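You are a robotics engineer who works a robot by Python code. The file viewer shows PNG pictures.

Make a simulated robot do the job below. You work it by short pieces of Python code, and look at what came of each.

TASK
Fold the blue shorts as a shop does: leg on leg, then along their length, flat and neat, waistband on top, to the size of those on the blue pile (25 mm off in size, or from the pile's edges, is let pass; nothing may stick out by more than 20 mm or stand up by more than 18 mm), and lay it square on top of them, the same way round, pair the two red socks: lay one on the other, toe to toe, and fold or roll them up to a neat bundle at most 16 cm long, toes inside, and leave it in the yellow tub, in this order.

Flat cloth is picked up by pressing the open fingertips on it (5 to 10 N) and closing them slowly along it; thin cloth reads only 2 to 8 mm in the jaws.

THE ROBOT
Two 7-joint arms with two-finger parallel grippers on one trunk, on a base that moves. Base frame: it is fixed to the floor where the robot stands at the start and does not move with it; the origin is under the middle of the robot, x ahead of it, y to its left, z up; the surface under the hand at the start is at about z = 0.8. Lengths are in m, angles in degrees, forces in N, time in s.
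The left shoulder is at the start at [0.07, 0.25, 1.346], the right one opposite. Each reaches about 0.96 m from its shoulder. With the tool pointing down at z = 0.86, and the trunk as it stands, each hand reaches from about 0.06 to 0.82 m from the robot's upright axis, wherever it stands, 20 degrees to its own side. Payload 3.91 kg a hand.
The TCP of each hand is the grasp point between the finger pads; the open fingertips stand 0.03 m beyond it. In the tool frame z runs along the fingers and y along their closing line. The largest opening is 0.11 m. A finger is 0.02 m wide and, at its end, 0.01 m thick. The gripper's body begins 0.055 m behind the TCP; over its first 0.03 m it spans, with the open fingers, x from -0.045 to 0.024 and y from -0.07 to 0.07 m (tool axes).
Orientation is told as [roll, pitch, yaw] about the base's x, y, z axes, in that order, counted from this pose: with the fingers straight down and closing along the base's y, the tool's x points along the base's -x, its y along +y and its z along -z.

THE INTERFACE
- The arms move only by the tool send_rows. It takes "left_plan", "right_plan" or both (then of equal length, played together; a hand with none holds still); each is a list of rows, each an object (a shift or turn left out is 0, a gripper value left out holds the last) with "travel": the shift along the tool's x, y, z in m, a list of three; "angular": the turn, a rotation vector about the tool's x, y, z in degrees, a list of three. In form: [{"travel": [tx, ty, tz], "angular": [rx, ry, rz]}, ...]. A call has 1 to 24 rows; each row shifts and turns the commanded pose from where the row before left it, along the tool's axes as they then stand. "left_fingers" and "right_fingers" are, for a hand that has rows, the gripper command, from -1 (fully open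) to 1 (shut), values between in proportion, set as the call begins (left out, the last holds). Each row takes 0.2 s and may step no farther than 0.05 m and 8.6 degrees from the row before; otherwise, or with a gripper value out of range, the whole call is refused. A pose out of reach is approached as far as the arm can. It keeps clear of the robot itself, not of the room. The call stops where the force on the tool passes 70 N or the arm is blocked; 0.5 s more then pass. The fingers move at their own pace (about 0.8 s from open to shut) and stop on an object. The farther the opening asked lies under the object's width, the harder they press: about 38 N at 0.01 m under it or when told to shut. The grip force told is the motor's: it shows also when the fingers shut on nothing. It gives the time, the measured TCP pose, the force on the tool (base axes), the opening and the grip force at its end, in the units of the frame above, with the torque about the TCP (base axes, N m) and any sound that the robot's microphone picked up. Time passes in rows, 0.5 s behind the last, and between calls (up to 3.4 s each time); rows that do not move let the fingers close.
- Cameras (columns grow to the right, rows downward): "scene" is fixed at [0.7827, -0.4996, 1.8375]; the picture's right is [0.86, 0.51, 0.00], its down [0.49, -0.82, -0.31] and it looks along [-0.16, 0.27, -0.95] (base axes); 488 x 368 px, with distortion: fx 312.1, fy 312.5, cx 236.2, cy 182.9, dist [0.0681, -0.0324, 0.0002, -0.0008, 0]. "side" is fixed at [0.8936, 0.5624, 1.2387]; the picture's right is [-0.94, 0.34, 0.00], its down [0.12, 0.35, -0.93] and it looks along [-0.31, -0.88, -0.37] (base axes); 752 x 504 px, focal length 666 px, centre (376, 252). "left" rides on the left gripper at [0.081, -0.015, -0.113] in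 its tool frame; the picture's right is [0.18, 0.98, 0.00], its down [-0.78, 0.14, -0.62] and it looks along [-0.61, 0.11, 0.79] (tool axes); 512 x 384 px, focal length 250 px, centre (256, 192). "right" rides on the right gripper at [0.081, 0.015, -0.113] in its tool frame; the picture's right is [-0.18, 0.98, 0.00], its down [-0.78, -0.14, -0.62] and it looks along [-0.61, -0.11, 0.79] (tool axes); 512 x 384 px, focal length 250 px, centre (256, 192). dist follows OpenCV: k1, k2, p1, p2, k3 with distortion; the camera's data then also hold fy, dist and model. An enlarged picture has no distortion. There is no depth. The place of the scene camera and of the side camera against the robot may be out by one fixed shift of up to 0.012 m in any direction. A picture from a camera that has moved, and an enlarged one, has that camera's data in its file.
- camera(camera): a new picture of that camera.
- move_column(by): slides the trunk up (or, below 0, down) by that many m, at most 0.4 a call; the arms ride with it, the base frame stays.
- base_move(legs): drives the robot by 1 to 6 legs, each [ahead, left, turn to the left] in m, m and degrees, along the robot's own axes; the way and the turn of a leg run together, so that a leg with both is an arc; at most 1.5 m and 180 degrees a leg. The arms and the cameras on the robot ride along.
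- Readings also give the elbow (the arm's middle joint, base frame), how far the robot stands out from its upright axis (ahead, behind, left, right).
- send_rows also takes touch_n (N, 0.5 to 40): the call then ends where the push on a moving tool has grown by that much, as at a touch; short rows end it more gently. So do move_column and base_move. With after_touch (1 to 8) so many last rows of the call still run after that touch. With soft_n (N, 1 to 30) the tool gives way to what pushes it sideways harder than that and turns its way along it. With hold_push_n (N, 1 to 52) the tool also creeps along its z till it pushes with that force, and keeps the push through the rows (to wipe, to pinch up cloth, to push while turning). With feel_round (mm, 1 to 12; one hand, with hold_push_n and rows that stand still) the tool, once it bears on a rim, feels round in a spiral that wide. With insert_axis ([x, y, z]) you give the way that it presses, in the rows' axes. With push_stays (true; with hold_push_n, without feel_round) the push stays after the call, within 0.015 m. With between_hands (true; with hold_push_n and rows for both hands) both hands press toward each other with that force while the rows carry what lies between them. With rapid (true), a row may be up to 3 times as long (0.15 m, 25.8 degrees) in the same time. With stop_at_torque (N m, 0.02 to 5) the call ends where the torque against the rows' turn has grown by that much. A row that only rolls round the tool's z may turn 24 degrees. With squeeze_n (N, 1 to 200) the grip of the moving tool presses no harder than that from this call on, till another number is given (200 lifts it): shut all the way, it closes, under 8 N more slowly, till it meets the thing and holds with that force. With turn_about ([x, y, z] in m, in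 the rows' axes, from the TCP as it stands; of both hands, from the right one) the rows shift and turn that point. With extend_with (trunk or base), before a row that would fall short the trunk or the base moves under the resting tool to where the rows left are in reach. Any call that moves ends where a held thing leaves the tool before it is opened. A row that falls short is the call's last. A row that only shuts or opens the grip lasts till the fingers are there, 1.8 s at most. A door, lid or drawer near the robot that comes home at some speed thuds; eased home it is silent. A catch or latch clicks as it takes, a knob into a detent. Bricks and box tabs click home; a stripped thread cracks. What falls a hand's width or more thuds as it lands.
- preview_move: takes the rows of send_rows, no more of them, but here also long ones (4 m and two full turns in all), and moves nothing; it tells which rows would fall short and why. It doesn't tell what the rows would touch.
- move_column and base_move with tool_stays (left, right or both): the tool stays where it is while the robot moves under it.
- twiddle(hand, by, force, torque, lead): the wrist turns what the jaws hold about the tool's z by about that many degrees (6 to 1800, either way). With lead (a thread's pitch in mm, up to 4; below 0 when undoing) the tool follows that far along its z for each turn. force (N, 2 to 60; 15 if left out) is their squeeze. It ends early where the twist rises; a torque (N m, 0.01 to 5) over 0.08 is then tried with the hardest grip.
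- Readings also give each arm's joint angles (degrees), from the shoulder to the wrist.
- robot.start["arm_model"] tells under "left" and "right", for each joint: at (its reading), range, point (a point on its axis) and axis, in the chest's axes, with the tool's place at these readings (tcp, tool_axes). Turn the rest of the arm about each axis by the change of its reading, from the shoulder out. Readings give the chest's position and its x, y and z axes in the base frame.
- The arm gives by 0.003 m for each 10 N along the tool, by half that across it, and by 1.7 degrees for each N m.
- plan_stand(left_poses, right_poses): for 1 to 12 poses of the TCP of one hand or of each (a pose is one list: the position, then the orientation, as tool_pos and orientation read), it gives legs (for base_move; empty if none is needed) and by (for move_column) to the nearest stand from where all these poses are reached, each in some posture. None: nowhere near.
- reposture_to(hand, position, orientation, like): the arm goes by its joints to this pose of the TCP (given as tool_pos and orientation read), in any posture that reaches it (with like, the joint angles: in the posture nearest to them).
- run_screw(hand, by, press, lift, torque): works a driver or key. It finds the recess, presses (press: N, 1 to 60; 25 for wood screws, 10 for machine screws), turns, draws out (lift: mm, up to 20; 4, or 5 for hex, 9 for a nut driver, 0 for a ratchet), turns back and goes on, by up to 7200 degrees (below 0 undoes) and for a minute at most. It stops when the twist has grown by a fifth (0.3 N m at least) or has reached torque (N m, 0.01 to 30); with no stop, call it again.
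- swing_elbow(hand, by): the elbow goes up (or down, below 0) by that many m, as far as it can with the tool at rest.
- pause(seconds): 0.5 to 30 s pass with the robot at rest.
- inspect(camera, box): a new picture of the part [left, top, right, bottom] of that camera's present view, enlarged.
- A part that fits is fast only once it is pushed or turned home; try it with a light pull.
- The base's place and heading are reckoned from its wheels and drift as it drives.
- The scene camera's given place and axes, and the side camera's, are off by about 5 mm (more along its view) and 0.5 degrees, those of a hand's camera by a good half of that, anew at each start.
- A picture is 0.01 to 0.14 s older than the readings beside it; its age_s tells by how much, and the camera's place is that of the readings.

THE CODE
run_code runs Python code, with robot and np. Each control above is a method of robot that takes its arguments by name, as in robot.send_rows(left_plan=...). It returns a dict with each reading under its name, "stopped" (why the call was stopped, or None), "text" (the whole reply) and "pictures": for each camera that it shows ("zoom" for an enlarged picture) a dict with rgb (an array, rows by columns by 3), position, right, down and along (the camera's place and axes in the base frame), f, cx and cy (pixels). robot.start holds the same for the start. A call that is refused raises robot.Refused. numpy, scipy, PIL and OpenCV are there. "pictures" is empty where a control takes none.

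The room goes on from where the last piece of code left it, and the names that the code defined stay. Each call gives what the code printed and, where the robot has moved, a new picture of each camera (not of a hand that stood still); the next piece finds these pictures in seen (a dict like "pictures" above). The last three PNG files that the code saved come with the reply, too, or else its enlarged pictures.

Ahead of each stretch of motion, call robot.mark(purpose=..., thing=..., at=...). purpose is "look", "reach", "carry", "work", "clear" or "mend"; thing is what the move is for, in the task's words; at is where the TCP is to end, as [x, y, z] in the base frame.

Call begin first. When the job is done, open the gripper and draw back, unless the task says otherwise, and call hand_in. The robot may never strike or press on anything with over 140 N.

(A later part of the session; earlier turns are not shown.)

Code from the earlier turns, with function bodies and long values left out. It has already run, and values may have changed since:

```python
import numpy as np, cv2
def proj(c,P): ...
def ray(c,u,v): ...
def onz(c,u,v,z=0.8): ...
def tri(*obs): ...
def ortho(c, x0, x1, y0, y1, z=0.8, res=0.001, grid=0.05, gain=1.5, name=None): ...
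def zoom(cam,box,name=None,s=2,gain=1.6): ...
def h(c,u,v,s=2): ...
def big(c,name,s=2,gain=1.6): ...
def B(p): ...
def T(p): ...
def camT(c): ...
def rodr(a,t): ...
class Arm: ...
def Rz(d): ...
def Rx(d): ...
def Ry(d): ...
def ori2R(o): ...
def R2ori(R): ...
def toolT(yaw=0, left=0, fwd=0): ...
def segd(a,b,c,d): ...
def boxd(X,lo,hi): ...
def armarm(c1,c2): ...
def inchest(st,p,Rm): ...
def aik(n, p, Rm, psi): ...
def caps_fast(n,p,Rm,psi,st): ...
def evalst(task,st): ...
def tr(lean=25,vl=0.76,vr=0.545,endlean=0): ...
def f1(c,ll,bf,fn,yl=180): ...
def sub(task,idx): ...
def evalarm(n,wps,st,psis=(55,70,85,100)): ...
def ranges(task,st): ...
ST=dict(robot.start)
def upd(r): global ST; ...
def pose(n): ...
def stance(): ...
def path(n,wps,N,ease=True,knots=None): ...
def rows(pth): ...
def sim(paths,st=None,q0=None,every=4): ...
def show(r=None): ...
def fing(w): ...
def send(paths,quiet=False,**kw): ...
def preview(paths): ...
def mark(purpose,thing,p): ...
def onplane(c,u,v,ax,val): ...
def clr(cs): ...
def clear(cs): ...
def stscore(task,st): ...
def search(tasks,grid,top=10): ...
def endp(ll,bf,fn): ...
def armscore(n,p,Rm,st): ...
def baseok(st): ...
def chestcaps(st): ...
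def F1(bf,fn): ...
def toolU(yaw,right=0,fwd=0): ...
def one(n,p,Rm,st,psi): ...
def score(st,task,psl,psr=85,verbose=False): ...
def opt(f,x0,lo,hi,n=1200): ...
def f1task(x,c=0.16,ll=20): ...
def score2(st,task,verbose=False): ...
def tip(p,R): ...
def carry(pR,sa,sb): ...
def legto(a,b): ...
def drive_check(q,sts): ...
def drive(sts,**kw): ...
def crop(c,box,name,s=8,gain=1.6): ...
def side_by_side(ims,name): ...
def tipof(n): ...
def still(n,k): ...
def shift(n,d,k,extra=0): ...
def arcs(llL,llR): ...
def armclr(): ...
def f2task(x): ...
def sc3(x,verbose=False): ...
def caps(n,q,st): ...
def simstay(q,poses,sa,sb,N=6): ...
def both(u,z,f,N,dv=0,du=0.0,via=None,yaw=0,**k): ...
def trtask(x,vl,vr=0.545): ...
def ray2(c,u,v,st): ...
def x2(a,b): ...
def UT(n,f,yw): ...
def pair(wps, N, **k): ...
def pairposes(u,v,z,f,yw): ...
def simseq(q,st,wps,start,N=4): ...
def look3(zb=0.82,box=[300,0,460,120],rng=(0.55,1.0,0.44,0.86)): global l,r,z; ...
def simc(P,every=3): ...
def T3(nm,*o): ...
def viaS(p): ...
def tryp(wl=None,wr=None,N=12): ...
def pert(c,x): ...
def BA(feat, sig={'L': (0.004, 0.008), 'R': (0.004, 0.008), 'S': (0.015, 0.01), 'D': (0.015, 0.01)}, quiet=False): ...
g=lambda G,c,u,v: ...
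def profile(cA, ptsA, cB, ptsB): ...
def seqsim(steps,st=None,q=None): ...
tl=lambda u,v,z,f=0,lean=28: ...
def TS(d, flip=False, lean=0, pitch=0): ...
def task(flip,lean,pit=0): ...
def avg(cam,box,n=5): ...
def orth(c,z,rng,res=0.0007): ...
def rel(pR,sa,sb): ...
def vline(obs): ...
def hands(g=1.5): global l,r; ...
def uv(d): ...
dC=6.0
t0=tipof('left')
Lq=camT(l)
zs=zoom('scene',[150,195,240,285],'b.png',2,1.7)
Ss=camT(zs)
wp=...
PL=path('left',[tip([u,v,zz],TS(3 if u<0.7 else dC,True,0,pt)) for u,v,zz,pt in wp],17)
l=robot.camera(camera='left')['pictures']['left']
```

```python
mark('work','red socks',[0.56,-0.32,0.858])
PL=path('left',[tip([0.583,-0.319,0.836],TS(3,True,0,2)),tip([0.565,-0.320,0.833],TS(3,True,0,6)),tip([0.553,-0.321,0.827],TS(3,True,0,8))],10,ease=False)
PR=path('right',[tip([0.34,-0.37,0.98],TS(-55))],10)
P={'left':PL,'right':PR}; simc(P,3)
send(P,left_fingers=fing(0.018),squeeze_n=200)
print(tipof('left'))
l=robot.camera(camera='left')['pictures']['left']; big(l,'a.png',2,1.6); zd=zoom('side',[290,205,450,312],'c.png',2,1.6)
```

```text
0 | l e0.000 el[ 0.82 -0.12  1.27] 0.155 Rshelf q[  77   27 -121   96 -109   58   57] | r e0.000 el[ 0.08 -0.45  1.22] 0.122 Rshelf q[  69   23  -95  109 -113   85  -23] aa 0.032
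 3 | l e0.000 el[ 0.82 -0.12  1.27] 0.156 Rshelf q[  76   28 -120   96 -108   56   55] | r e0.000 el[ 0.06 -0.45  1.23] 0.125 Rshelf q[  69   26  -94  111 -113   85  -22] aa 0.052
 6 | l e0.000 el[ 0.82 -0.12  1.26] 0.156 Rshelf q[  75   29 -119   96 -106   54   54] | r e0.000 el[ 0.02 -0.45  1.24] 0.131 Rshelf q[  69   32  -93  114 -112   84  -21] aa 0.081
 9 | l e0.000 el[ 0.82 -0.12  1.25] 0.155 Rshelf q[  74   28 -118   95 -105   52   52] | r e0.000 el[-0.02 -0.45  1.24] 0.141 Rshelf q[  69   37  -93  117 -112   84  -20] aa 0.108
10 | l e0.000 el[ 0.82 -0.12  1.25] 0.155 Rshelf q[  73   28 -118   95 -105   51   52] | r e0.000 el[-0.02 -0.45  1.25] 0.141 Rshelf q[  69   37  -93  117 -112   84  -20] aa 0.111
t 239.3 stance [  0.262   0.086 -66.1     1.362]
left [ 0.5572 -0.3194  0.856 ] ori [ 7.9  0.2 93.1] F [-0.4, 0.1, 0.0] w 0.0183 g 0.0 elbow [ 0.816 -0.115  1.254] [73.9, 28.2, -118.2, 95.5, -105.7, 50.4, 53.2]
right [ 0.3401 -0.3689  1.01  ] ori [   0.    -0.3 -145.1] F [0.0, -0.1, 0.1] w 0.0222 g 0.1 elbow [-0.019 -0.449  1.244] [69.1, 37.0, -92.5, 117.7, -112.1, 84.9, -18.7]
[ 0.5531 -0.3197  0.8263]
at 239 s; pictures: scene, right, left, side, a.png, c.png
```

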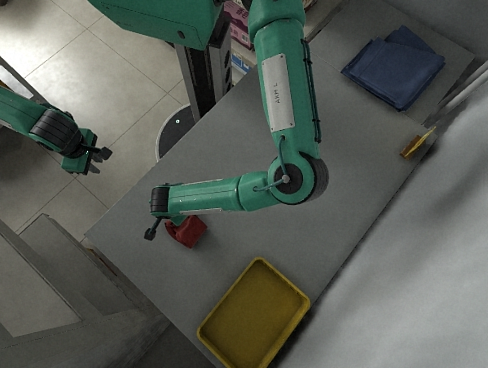

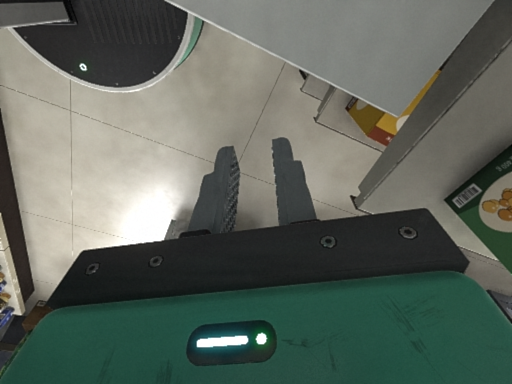

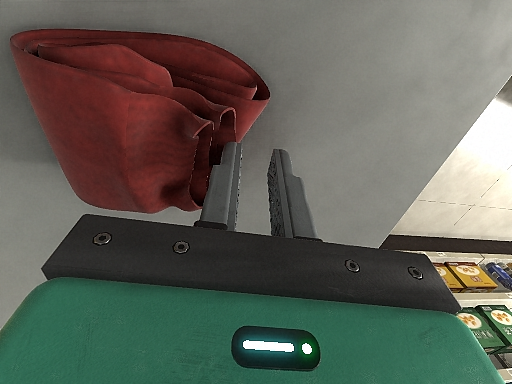

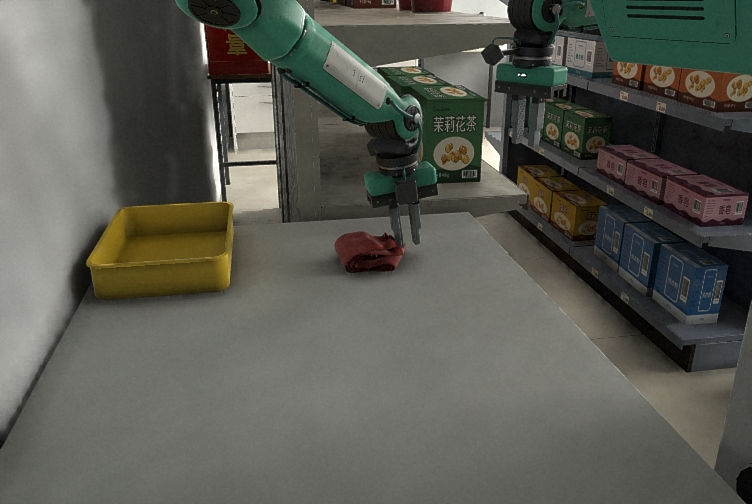

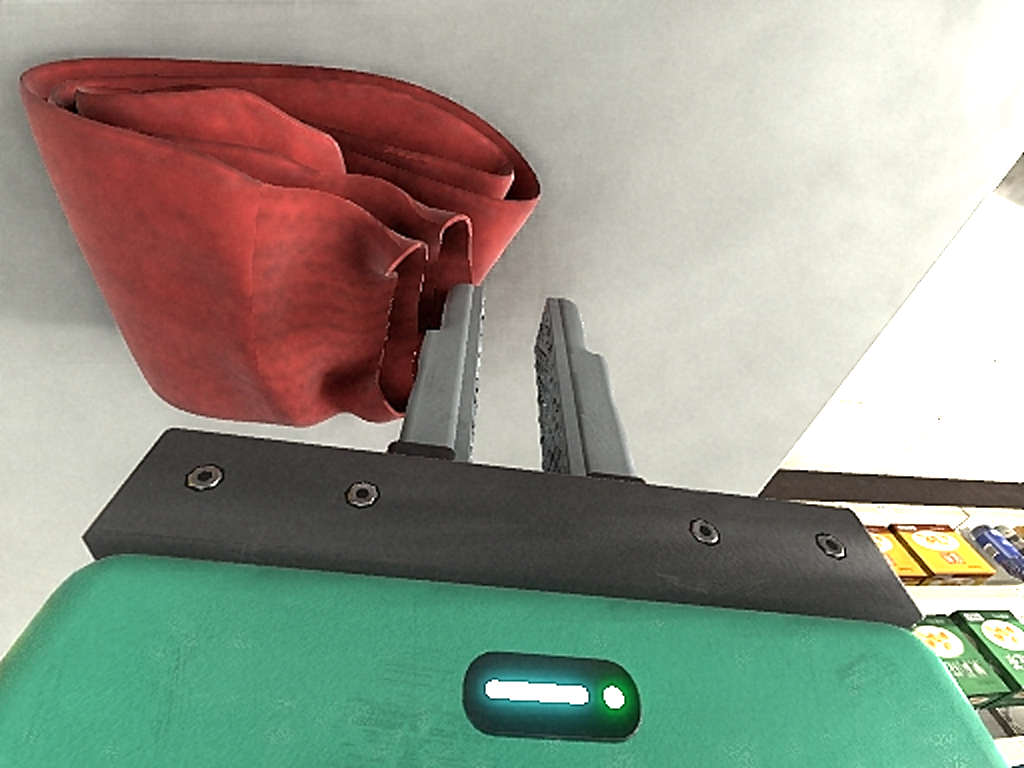

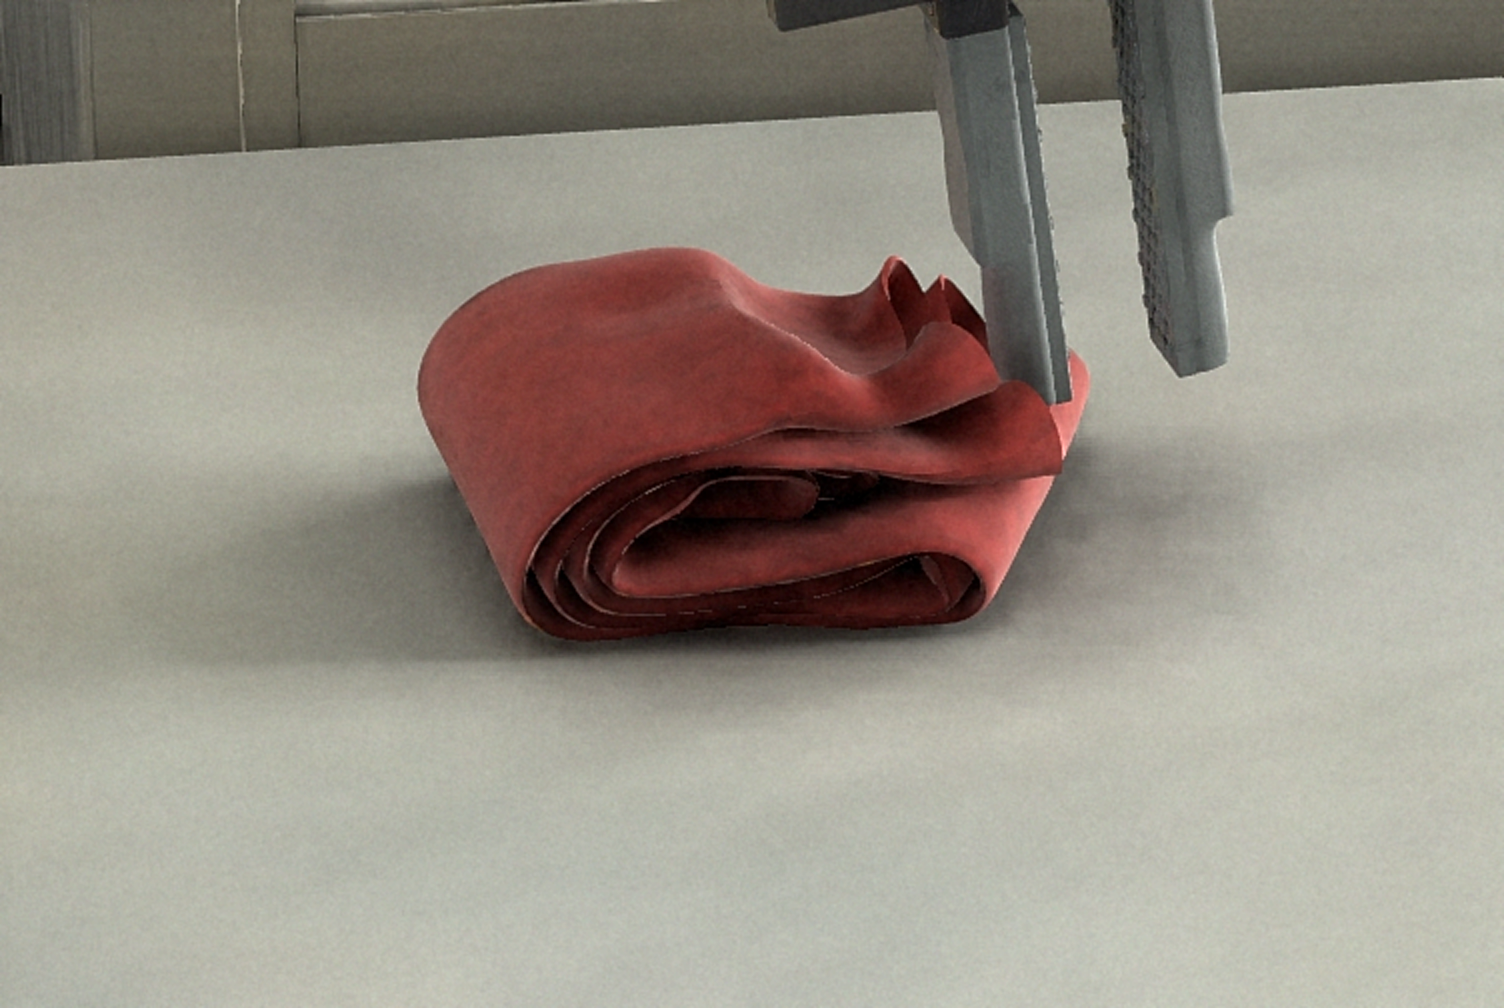

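```python
mark('reach','red socks',[0.628,-0.32,0.90])
send({'left':path('left',[tip([0.543,-0.32,0.848],TS(-2,True,0,6)),tip([0.555,-0.32,0.875],TS(-14,True,0,3))],4,ease=False)})
PL=path('left',[tip([0.60,-0.32,0.888],TS(-55,True,0,0)),tip([0.628,-0.32,0.875],TS(-88,True,0,0))],12)
simc({'left':PL},4)
send({'left':PL},left_fingers=-1)
print(tipof('left'))
l=robot.camera(camera='left')['pictures']['left']; big(l,'a.png',2,1.6); zd=zoom('side',[290,205,450,312],'c.png',2,1.6)
zs=zoom('scene',[150,195,240,285],'b.png',2,1.7)
```

```text
t 240.5 stance [  0.262   0.086 -66.1     1.361]
left [ 0.5565 -0.3208  0.905 ] ori [ 2.9 -0.1 75.6] F [-0.5, 0.3, 0.1] w 0.0183 g 0.0 elbow [ 0.814 -0.131  1.295] [81.0, 27.0, -120.1, 100.6, -103.9, 56.7, 40.8]
right [ 0.3403 -0.3687  1.0102] ori [   0.    -0.3 -145.1] F [-0.1, 0.0, 0.1] w 0.0222 g 0.2 elbow [-0.019 -0.449  1.243] [69.2, 37.0, -92.4, 117.8, -112.0, 85.0, -18.6]
 0 | l e0.000 el[ 0.81 -0.13  1.29] 0.150 Rshelf q[  81   27 -120  100 -103   57   40] | r e0.000 el[-0.02 -0.45  1.24] 0.143 Rshelf q[  69   37  -92  118 -112   85  -19] aa 0.078
 4 | l e0.000 el[ 0.82 -0.13  1.31] 0.160 Rshelf q[  84   28 -123  101 -102   56   17] | r e0.000 el[-0.02 -0.45  1.24] 0.143 Rshelf q[  69   37  -92  118 -112   85  -19] aa 0.096
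 8 | l e0.000 el[ 0.83 -0.12  1.33] 0.164 wall q[  86   30 -126  101 -102   54  -14] | r e0.000 el[-0.02 -0.45  1.24] 0.143 Rshelf q[  69   37  -92  118 -112   85  -19] aa 0.103
12 | l e0.000 el[ 0.83 -0.12  1.33] 0.162 wall q[  87   30 -128   99 -101   51  -39] | r e0.000 el[-0.02 -0.45  1.24] 0.143 Rshelf q[  69   37  -92  118 -112   85  -19] aa 0.111
t 243.4 stance [  0.262   0.086 -66.1     1.361]
left [ 0.6277 -0.3204  0.9047] ori [0.  0.  2.1] F [-0.4, 0.2, 0.3] w 0.1096 g 0.1 elbow [ 0.838 -0.108  1.319] [85.0, 31.7, -125.2, 99.5, -102.8, 53.7, -38.5]
right [ 0.3402 -0.3688  1.0101] ori [   0.    -0.3 -145.1] F [-0.2, -0.2, 0.2] w 0.0222 g 0.0 elbow [-0.019 -0.449  1.243] [69.3, 37.0, -92.3, 117.9, -111.9, 85.1, -18.6]
[ 0.6277 -0.3204  0.8747]
at 243 s; pictures: scene, left, side, a.png, c.png, b.png
```

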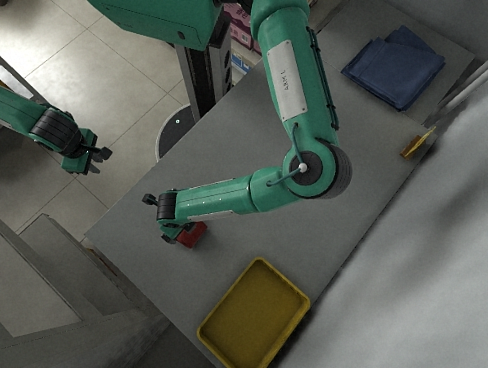

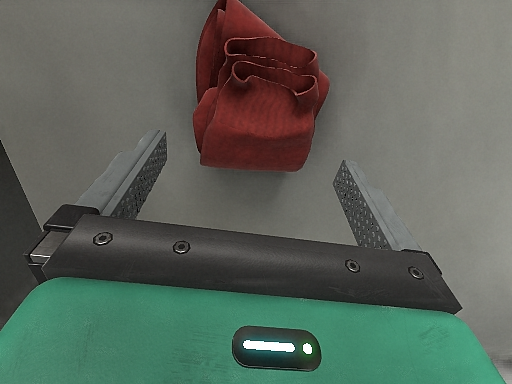

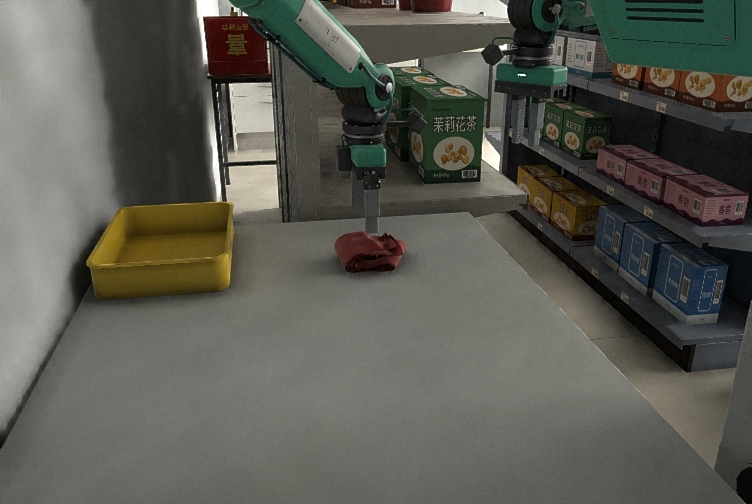

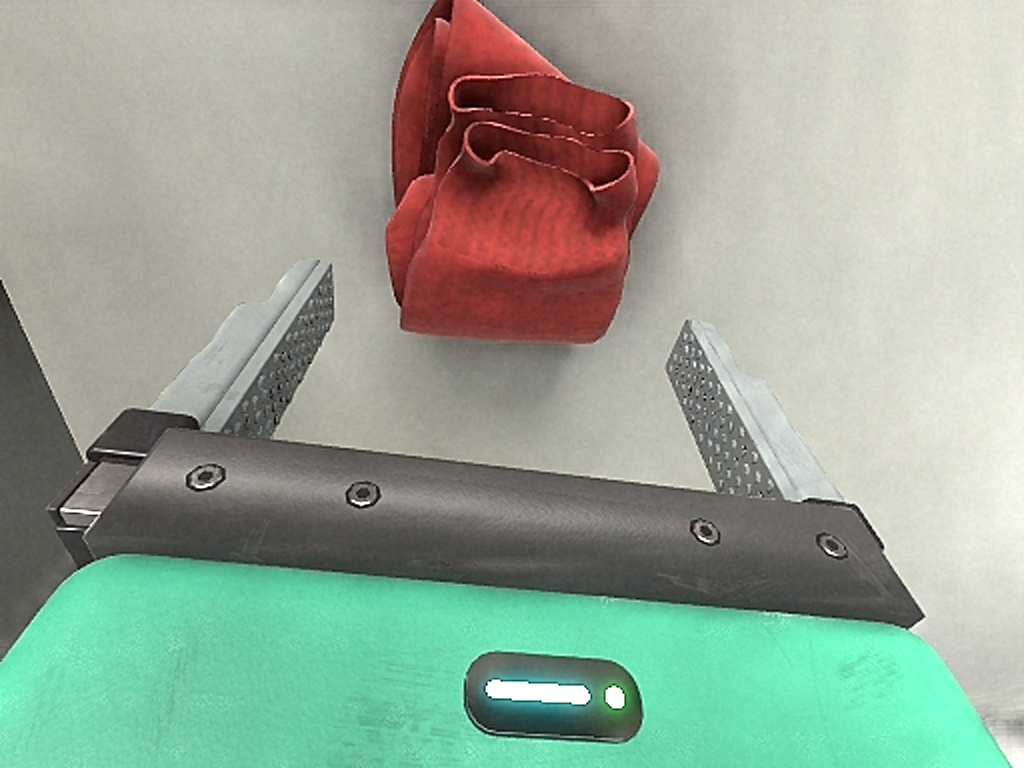

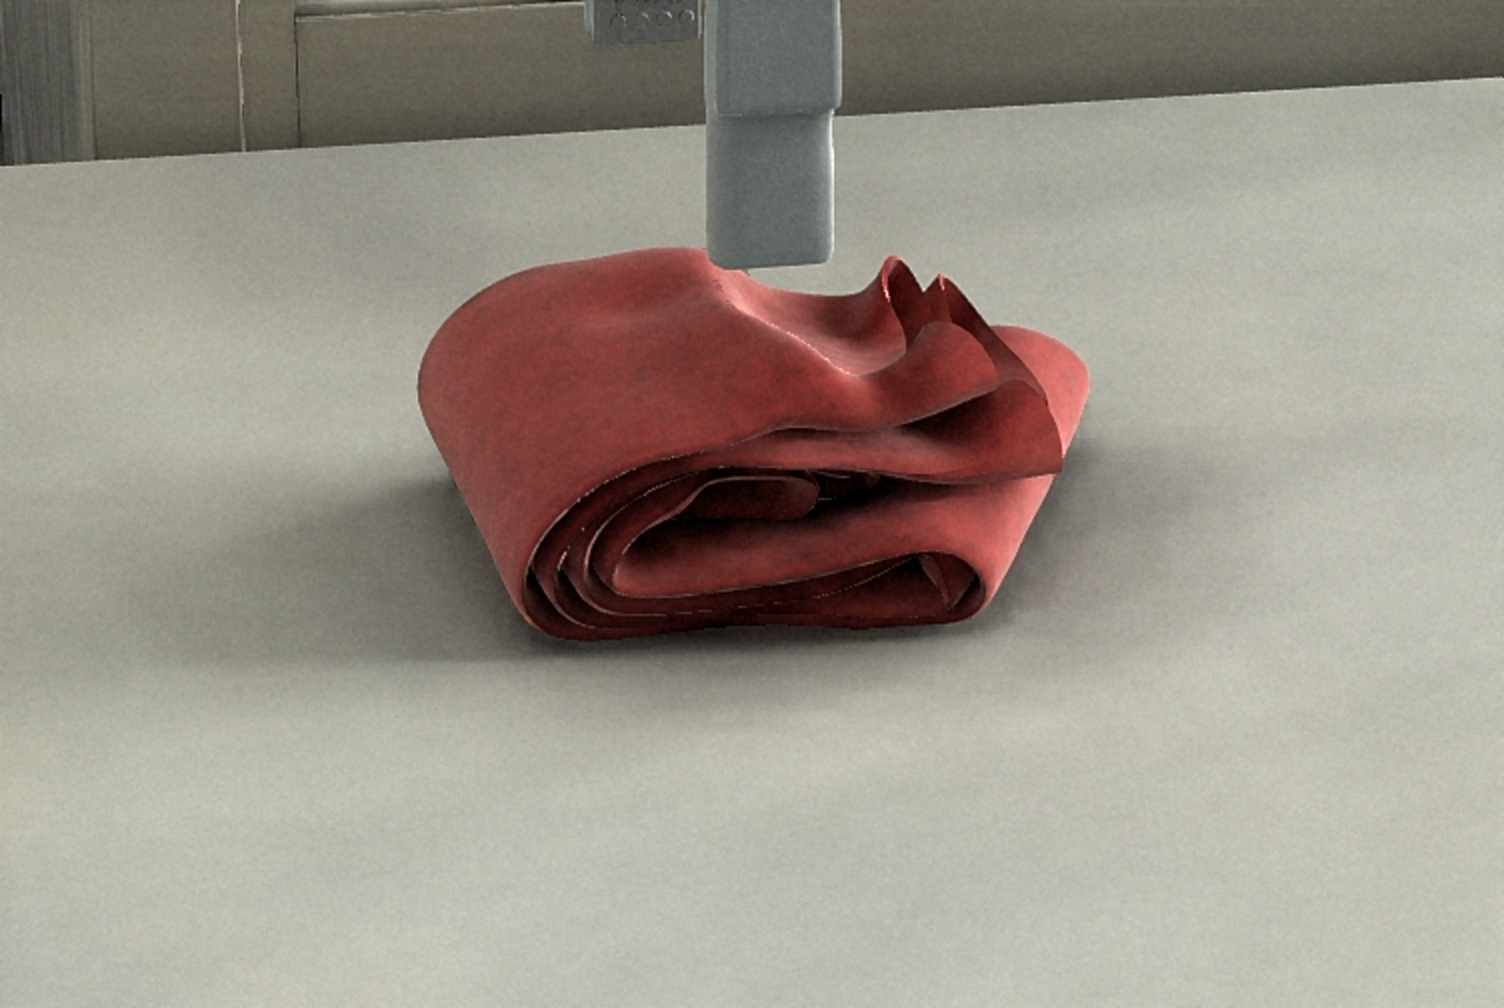

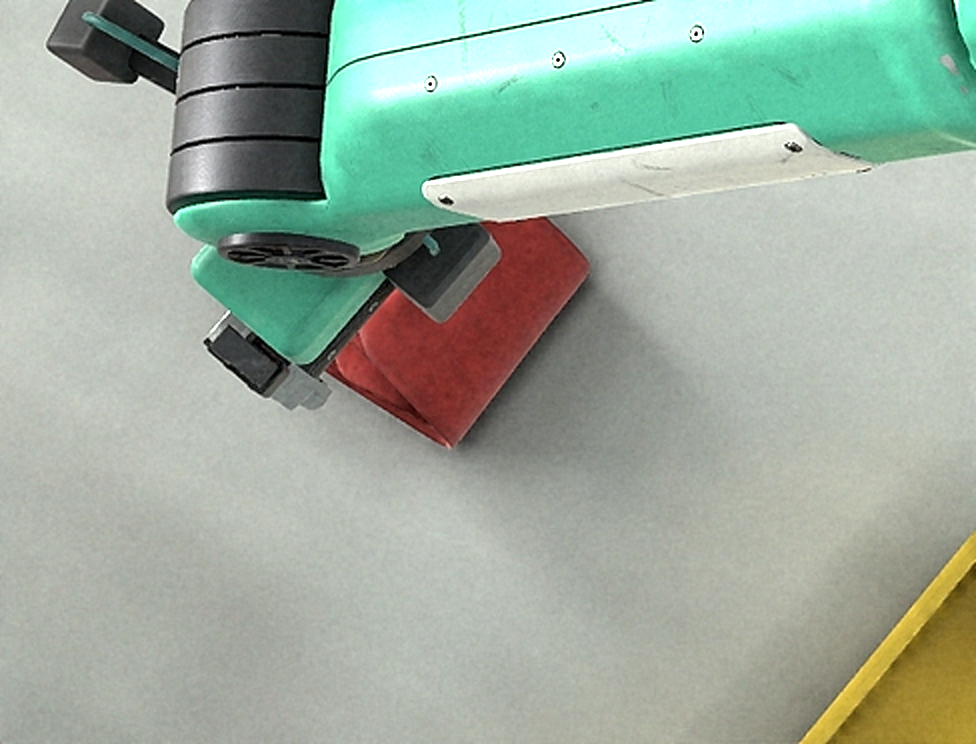

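```python
Lq=camT(l); Dz=camT(zd); Ss=camT(zs)
for p in [(452,447),(590,265)]: print('spine S',np.round(onz(Ss,p[0]/2,p[1]/2,0.818),3))
for p,zz in [((392,120),0.805),((394,190),0.805),((386,240),0.83),((402,328),0.83),((600,342),0.83),((628,270),0.835),((660,165),0.812),((455,0),0.812),((448,95),0.845),((633,110),0.84)]:
    print(p,np.round(onz(Lq,p[0]/2,p[1]/2,zz),3))
T3('cuff low left',h(Lq,633,110),h(Dz,1060,470)); T3('cuff low right',h(Lq,448,95),h(Dz,942,277)); T3('cuff up right',h(Lq,465,135),h(Dz,893,257)); T3('heel inner',h(Lq,660,165),h(Dz,985,590))
for p in [(525,600),(760,630),(820,490),(690,500)]: print('side',p,np.round(onplane(Dz,p[0]/2,p[1]/2,np.array([0,-0.283,0]),np.array([0,1.,0])),3) if False else np.round(Dz['position']+ray(Dz,p[0]/2,p[1]/2)*((-0.283-Dz['position'][1])/ray(Dz,p[0]/2,p[1]/2)[1]),3))
```

```text
spine S [ 0.671 -0.367  0.818]
spine S [ 0.664 -0.28   0.818]
(392, 120) [ 0.593 -0.375  0.805]
(394, 190) [ 0.619 -0.372  0.805]
(386, 240) [ 0.631 -0.37   0.83 ]
(402, 328) [ 0.669 -0.36   0.83 ]
(600, 342) [ 0.658 -0.274  0.83 ]
(628, 270) [ 0.62  -0.275  0.835]
(660, 165) [ 0.586 -0.271  0.812]
(455, 0) [ 0.552 -0.356  0.812]
(448, 95) [ 0.574 -0.352  0.845]
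(633, 110) [ 0.567 -0.295  0.84 ]
cuff low left [ 0.5675 -0.2916  0.8279] [0.0006 0.0006]
cuff low right [ 0.5755 -0.3522  0.8424] [0.0008 0.0008]
cuff up right [ 0.5849 -0.3453  0.849 ] [0.0018 0.0018]
heel inner [ 0.5846 -0.2716  0.8146] [0.0005 0.0005]
side (525, 600) [ 0.663 -0.283  0.814]
side (760, 630) [ 0.622 -0.283  0.805]
side (820, 490) [ 0.611 -0.283  0.831]
side (690, 500) [ 0.634 -0.283  0.83 ]
at 243 s; pictures: none, as the robot has not moved
```

```python
mark('reach','red socks',[0.623,-0.324,0.83])
send({'left':path('left',[tip([0.624,-0.324,0.85],TS(-89,True)),tip([0.623,-0.324,0.8005],TS(-89,True))],7)})
send({'left':still('left',12)},left_fingers=fing(0.066),squeeze_n=5)
print(tipof('left'))
l=robot.camera(camera='left')['pictures']['left']; big(l,'a.png',2,1.6); zd=zoom('side',[290,205,450,312],'c.png',2,1.6)
```

```text
t 245.2 stance [  0.262   0.086 -66.1     1.361]
left [ 0.6231 -0.3234  0.83  ] ori [0.2 0.1 1.1] F [-0.6, 0.0, 0.2] w 0.1096 g 0.1 elbow [ 0.816 -0.121  1.268] [77.0, 27.6, -125.7, 90.3, -105.5, 49.3, -40.7]
right [ 0.3404 -0.3686  1.0101] ori [   0.    -0.3 -145.1] F [-0.2, -0.2, 0.4] w 0.0222 g 0.1 elbow [-0.019 -0.449  1.243] [69.3, 37.0, -92.4, 117.9, -111.9, 85.1, -18.6]
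t 250.8 stance [  0.262   0.086 -66.1     1.361]
left [ 0.6232 -0.3236  0.8303] ori [0.1 0.1 1. ] F [-0.1, 0.4, 0.6] w 0.0645 g 0.5 elbow [ 0.816 -0.121  1.268] [76.9, 27.7, -125.6, 90.4, -105.7, 49.2, -40.7]
right [ 0.3404 -0.3687  1.0101] ori [   0.    -0.3 -145.1] F [0.0, -0.3, 0.2] w 0.0222 g 0.0 elbow [-0.019 -0.449  1.243] [69.3, 37.0, -92.4, 117.9, -111.9, 85.1, -18.6]
[ 0.6231 -0.3235  0.8003]
at 251 s; pictures: scene, left, side, a.png, c.png
```

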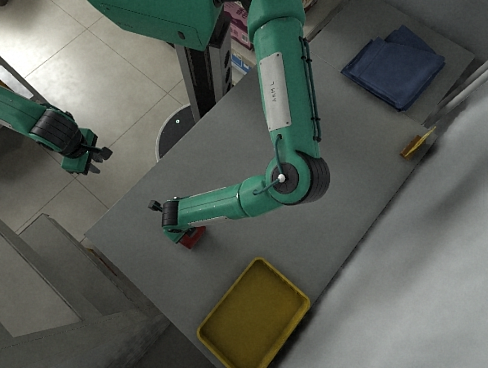

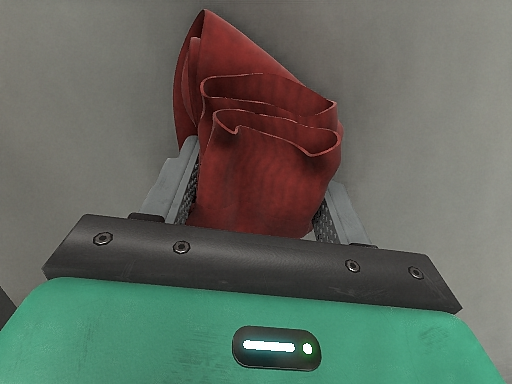

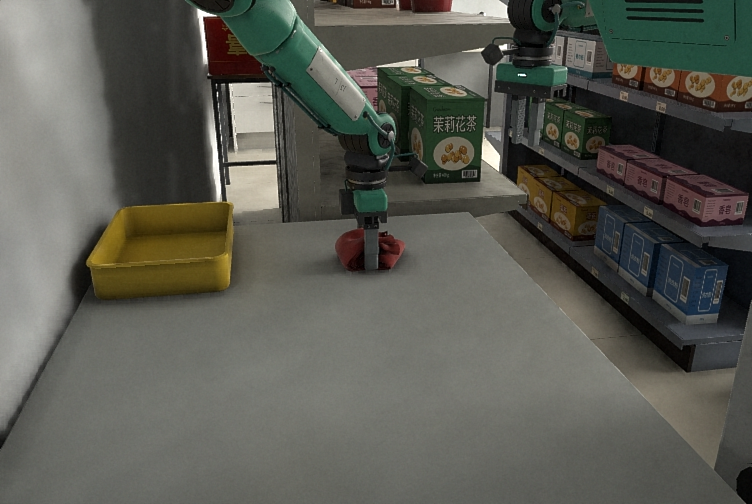

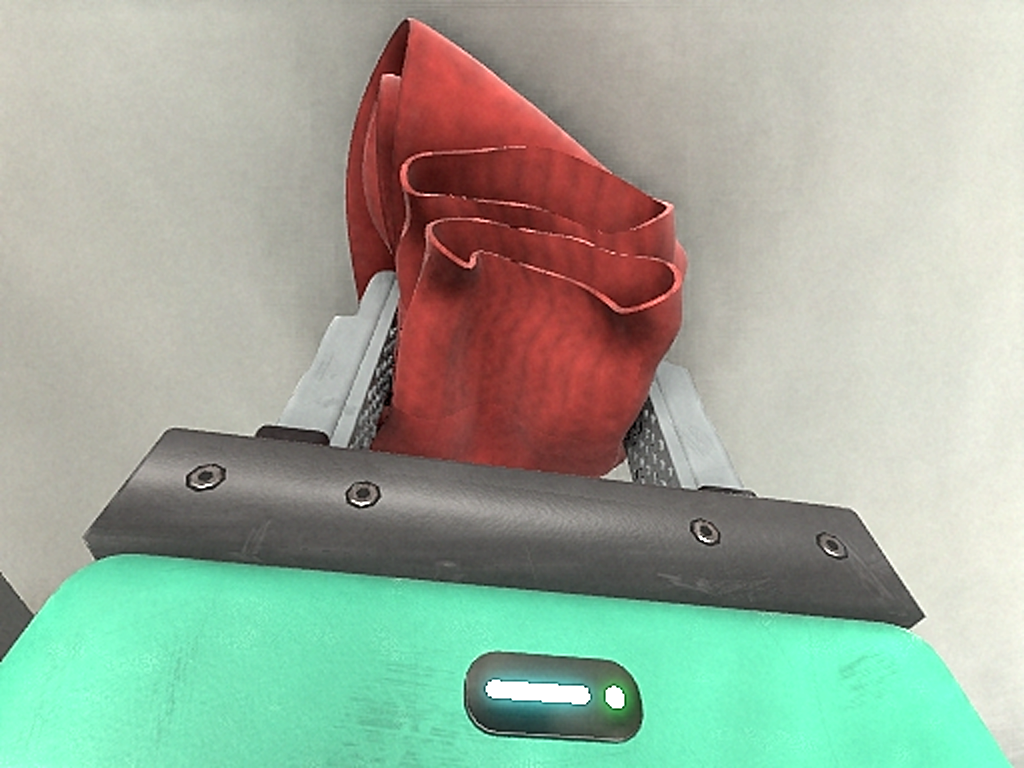

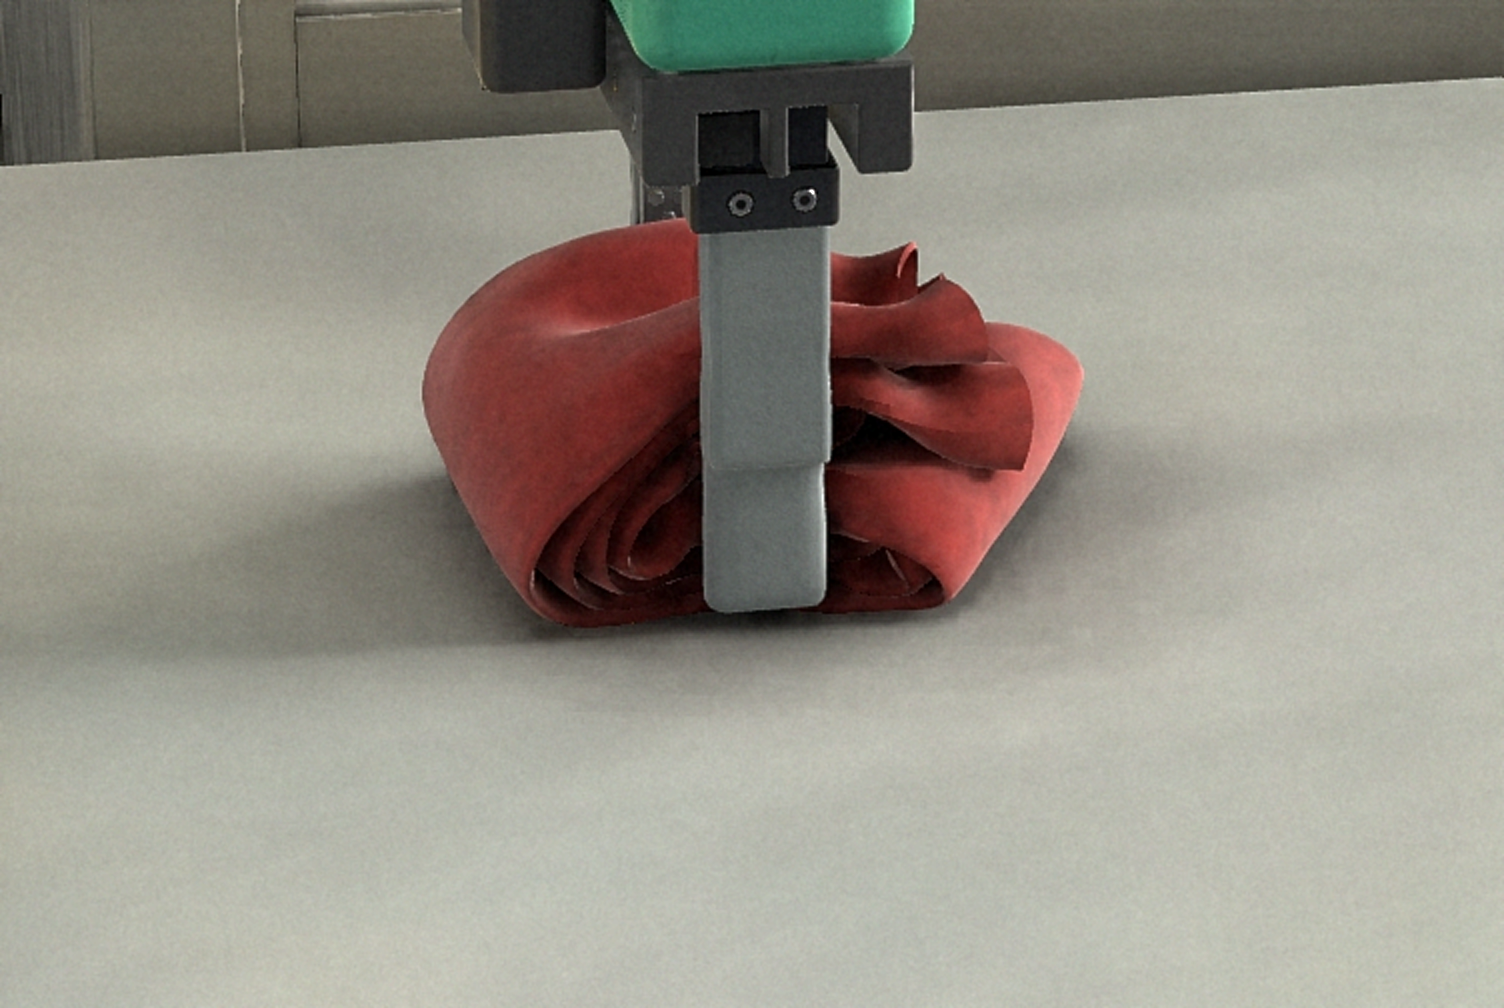

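```python
send({'left':still('left',4)},left_fingers=fing(0.054),squeeze_n=5)
mark('carry','red socks',[0.95,-0.38,0.84])
send({'left':path('left',[tip([0.626,-0.324,0.83],TS(-89,True))],5)})
print(tipof('left'))
l=robot.camera(camera='left')['pictures']['left']; big(l,'a.png',2,1.6); zd=zoom('side',[290,195,450,302],'c.png',2,1.6)
zt=zoom('scene',[185,245,320,368],'b.png',2,1.4)
St=camT(zt); ortho(St,0.80,1.10,-0.58,-0.20,0.862,0.0005,0.05,1.4,'b.png');
```

```text
t 253.5 stance [  0.262   0.086 -66.1     1.361]
left [ 0.6232 -0.3233  0.8303] ori [0.1 0.1 1. ] F [-0.7, 0.0, 0.6] w 0.0524 g 0.8 elbow [ 0.816 -0.121  1.268] [76.9, 27.7, -125.6, 90.4, -105.7, 49.3, -40.7]
right [ 0.3404 -0.3687  1.0101] ori [   0.    -0.3 -145.1] F [-0.1, -0.3, 0.2] w 0.0222 g 0.0 elbow [-0.019 -0.449  1.243] [69.3, 37.0, -92.4, 117.9, -111.9, 85.1, -18.6]
t 255.2 stance [  0.262   0.086 -66.1     1.361]
left [ 0.6259 -0.324   0.8608] ori [-0.1 -0.1  1. ] F [-0.2, 0.0, 0.3] w 0.0524 g 0.3 elbow [ 0.826 -0.115  1.287] [79.9, 29.5, -124.8, 94.1, -105.0, 51.5, -40.3]
right [ 0.3404 -0.3686  1.0101] ori [   0.    -0.3 -145.1] F [-0.4, -0.3, 0.3] w 0.0222 g 0.1 elbow [-0.019 -0.449  1.243] [69.3, 37.0, -92.4, 117.9, -111.9, 85.1, -18.6]
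[ 0.6259 -0.324   0.8308]
at 255 s; pictures: scene, left, side, a.png, c.png, b.png
```

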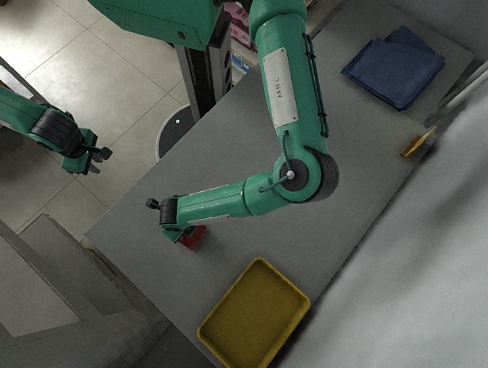

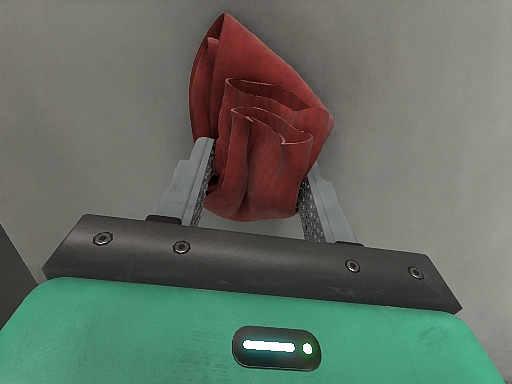

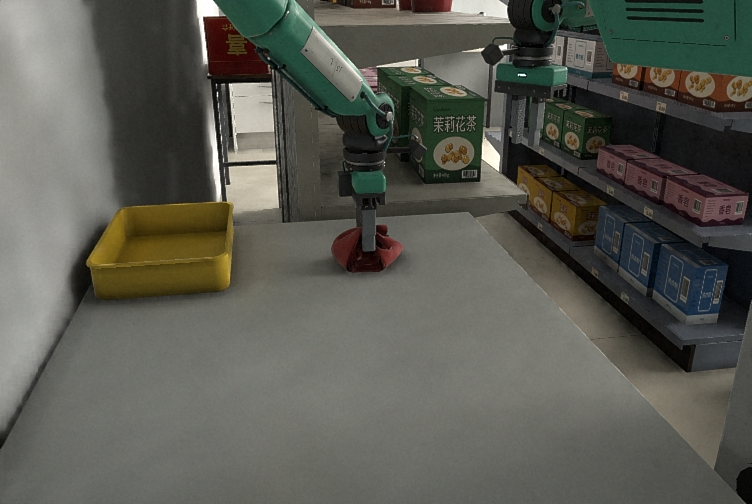

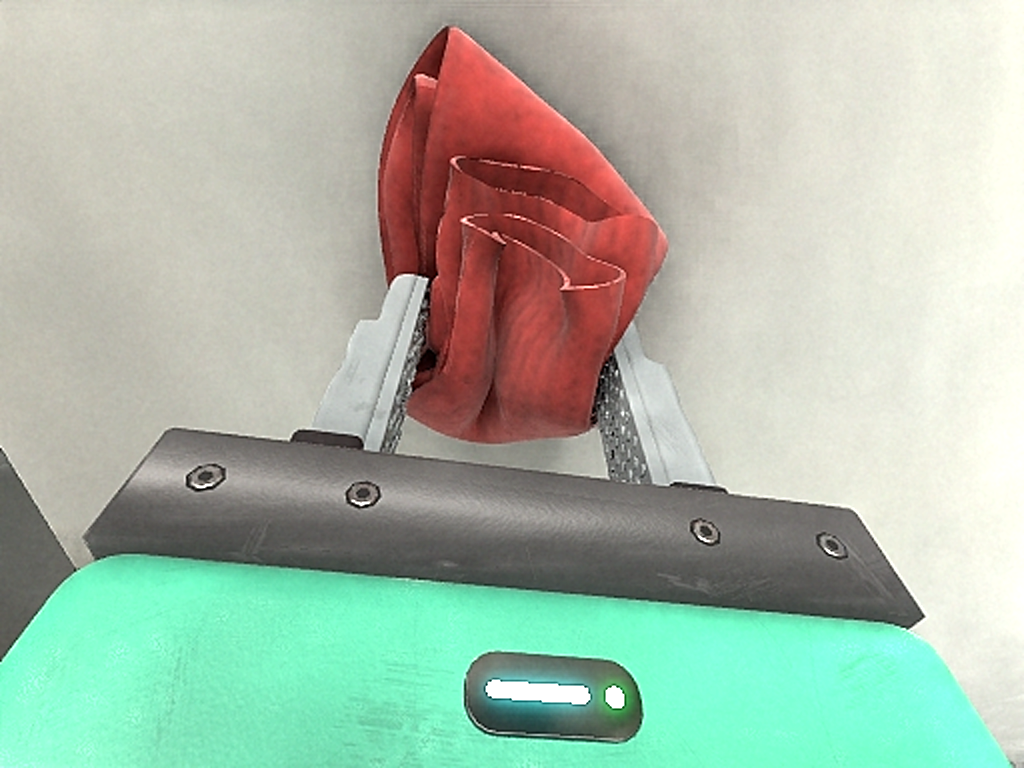

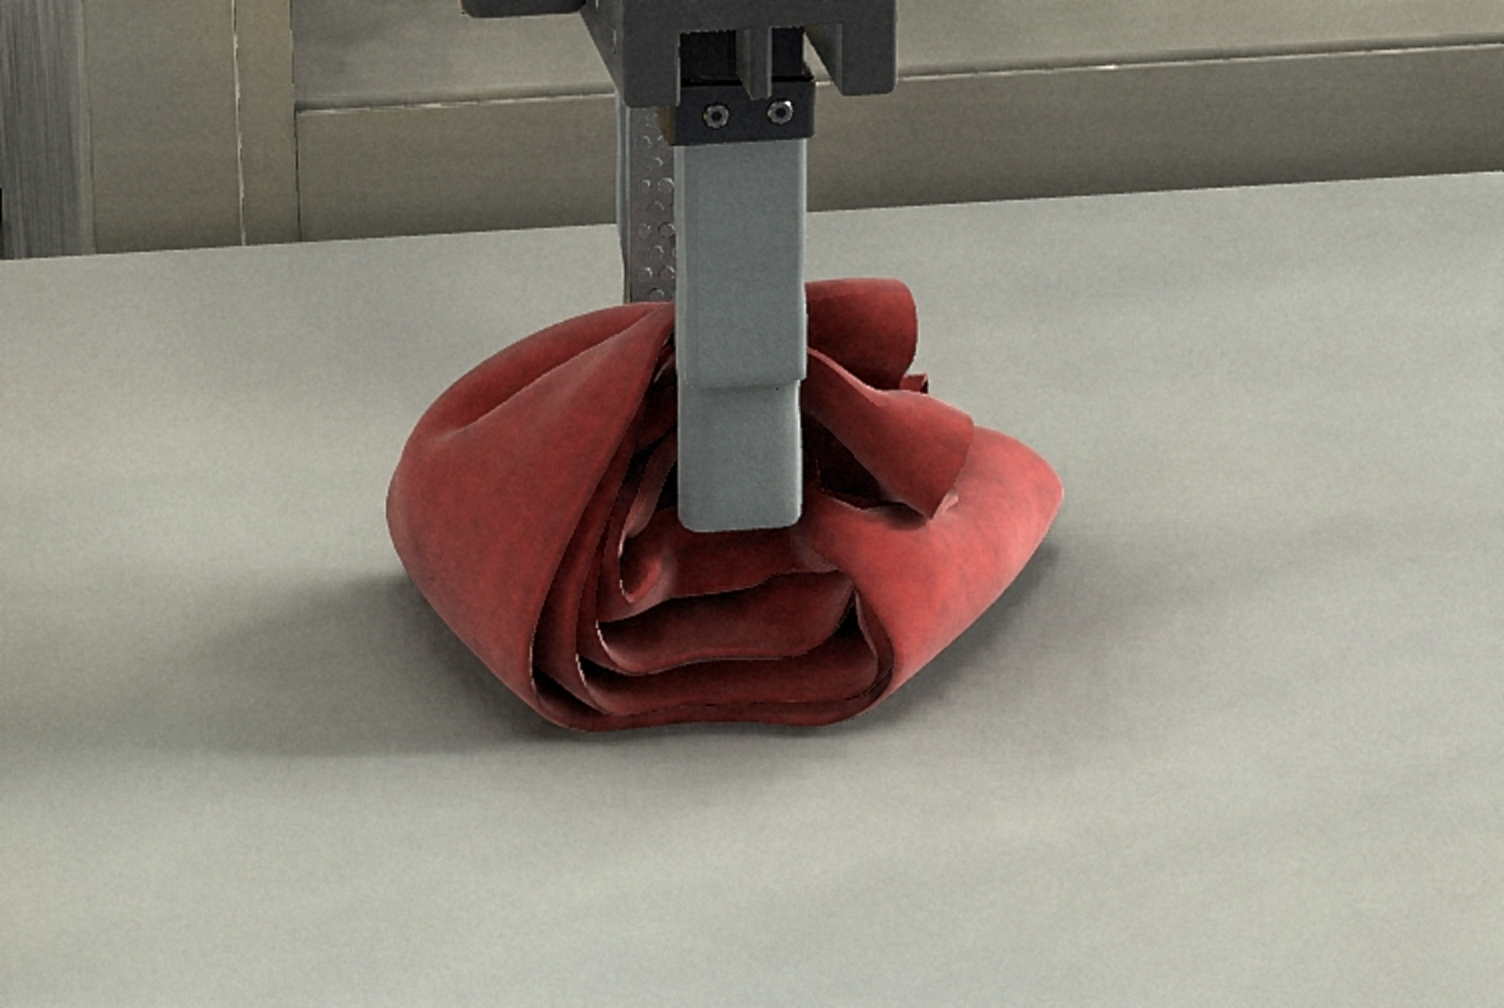

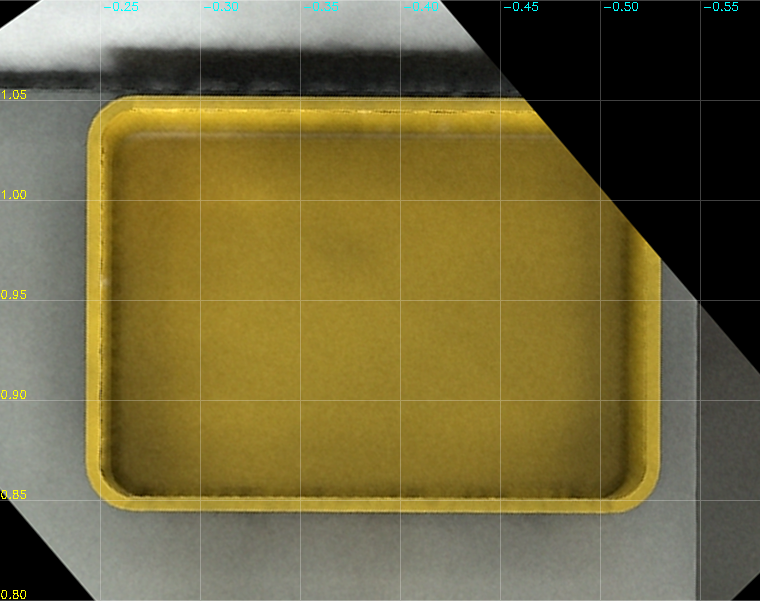

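```python
print(ST['time'], tipof('left'))
mark('mend','red socks',[0.618,-0.324,0.838])
send({'left':path('left',[tip([0.618,-0.324,0.808],TS(-89,True))],5)})
send({'left':still('left',3)},left_fingers=-1,squeeze_n=200)
print(tipof('left'))
l=robot.camera(camera='left')['pictures']['left']; big(l,'a.png',2,1.5); zd=zoom('side',[290,205,450,312],'c.png',2,1.6)
```

```text
255.2 [ 0.6259 -0.324   0.8308]
t 256.6 stance [  0.262   0.087 -66.1     1.362]
left [ 0.6183 -0.324   0.8376] ori [ 0.  -0.1  1. ] F [0.1, 0.2, 1.2] w 0.0524 g 0.6 elbow [ 0.815 -0.123  1.273] [77.6, 27.4, -125.7, 91.3, -105.9, 49.8, -39.5]
right [ 0.3404 -0.3686  1.0101] ori [   0.    -0.3 -145.1] F [-0.1, -0.2, 0.3] w 0.0222 g 0.1 elbow [-0.019 -0.449  1.243] [69.2, 37.0, -92.4, 117.8, -112.0, 85.0, -18.6]
t 257.8 stance [  0.262   0.086 -66.1     1.362]
left [ 0.6182 -0.324   0.8369] ori [ 0.1 -0.1  1. ] F [-0.4, 0.0, 0.2] w 0.11 g 0.0 elbow [ 0.815 -0.123  1.272] [77.5, 27.4, -125.6, 91.2, -105.8, 49.8, -39.7]
right [ 0.3403 -0.3688  1.0101] ori [   0.    -0.3 -145.1] F [-0.2, -0.4, 0.2] w 0.0222 g 0.0 elbow [-0.019 -0.449  1.243] [69.2, 37.0, -92.4, 117.8, -112.0, 85.0, -18.6]
[ 0.6182 -0.324   0.8069]
at 258 s; pictures: scene, left, side, a.png, c.png
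```

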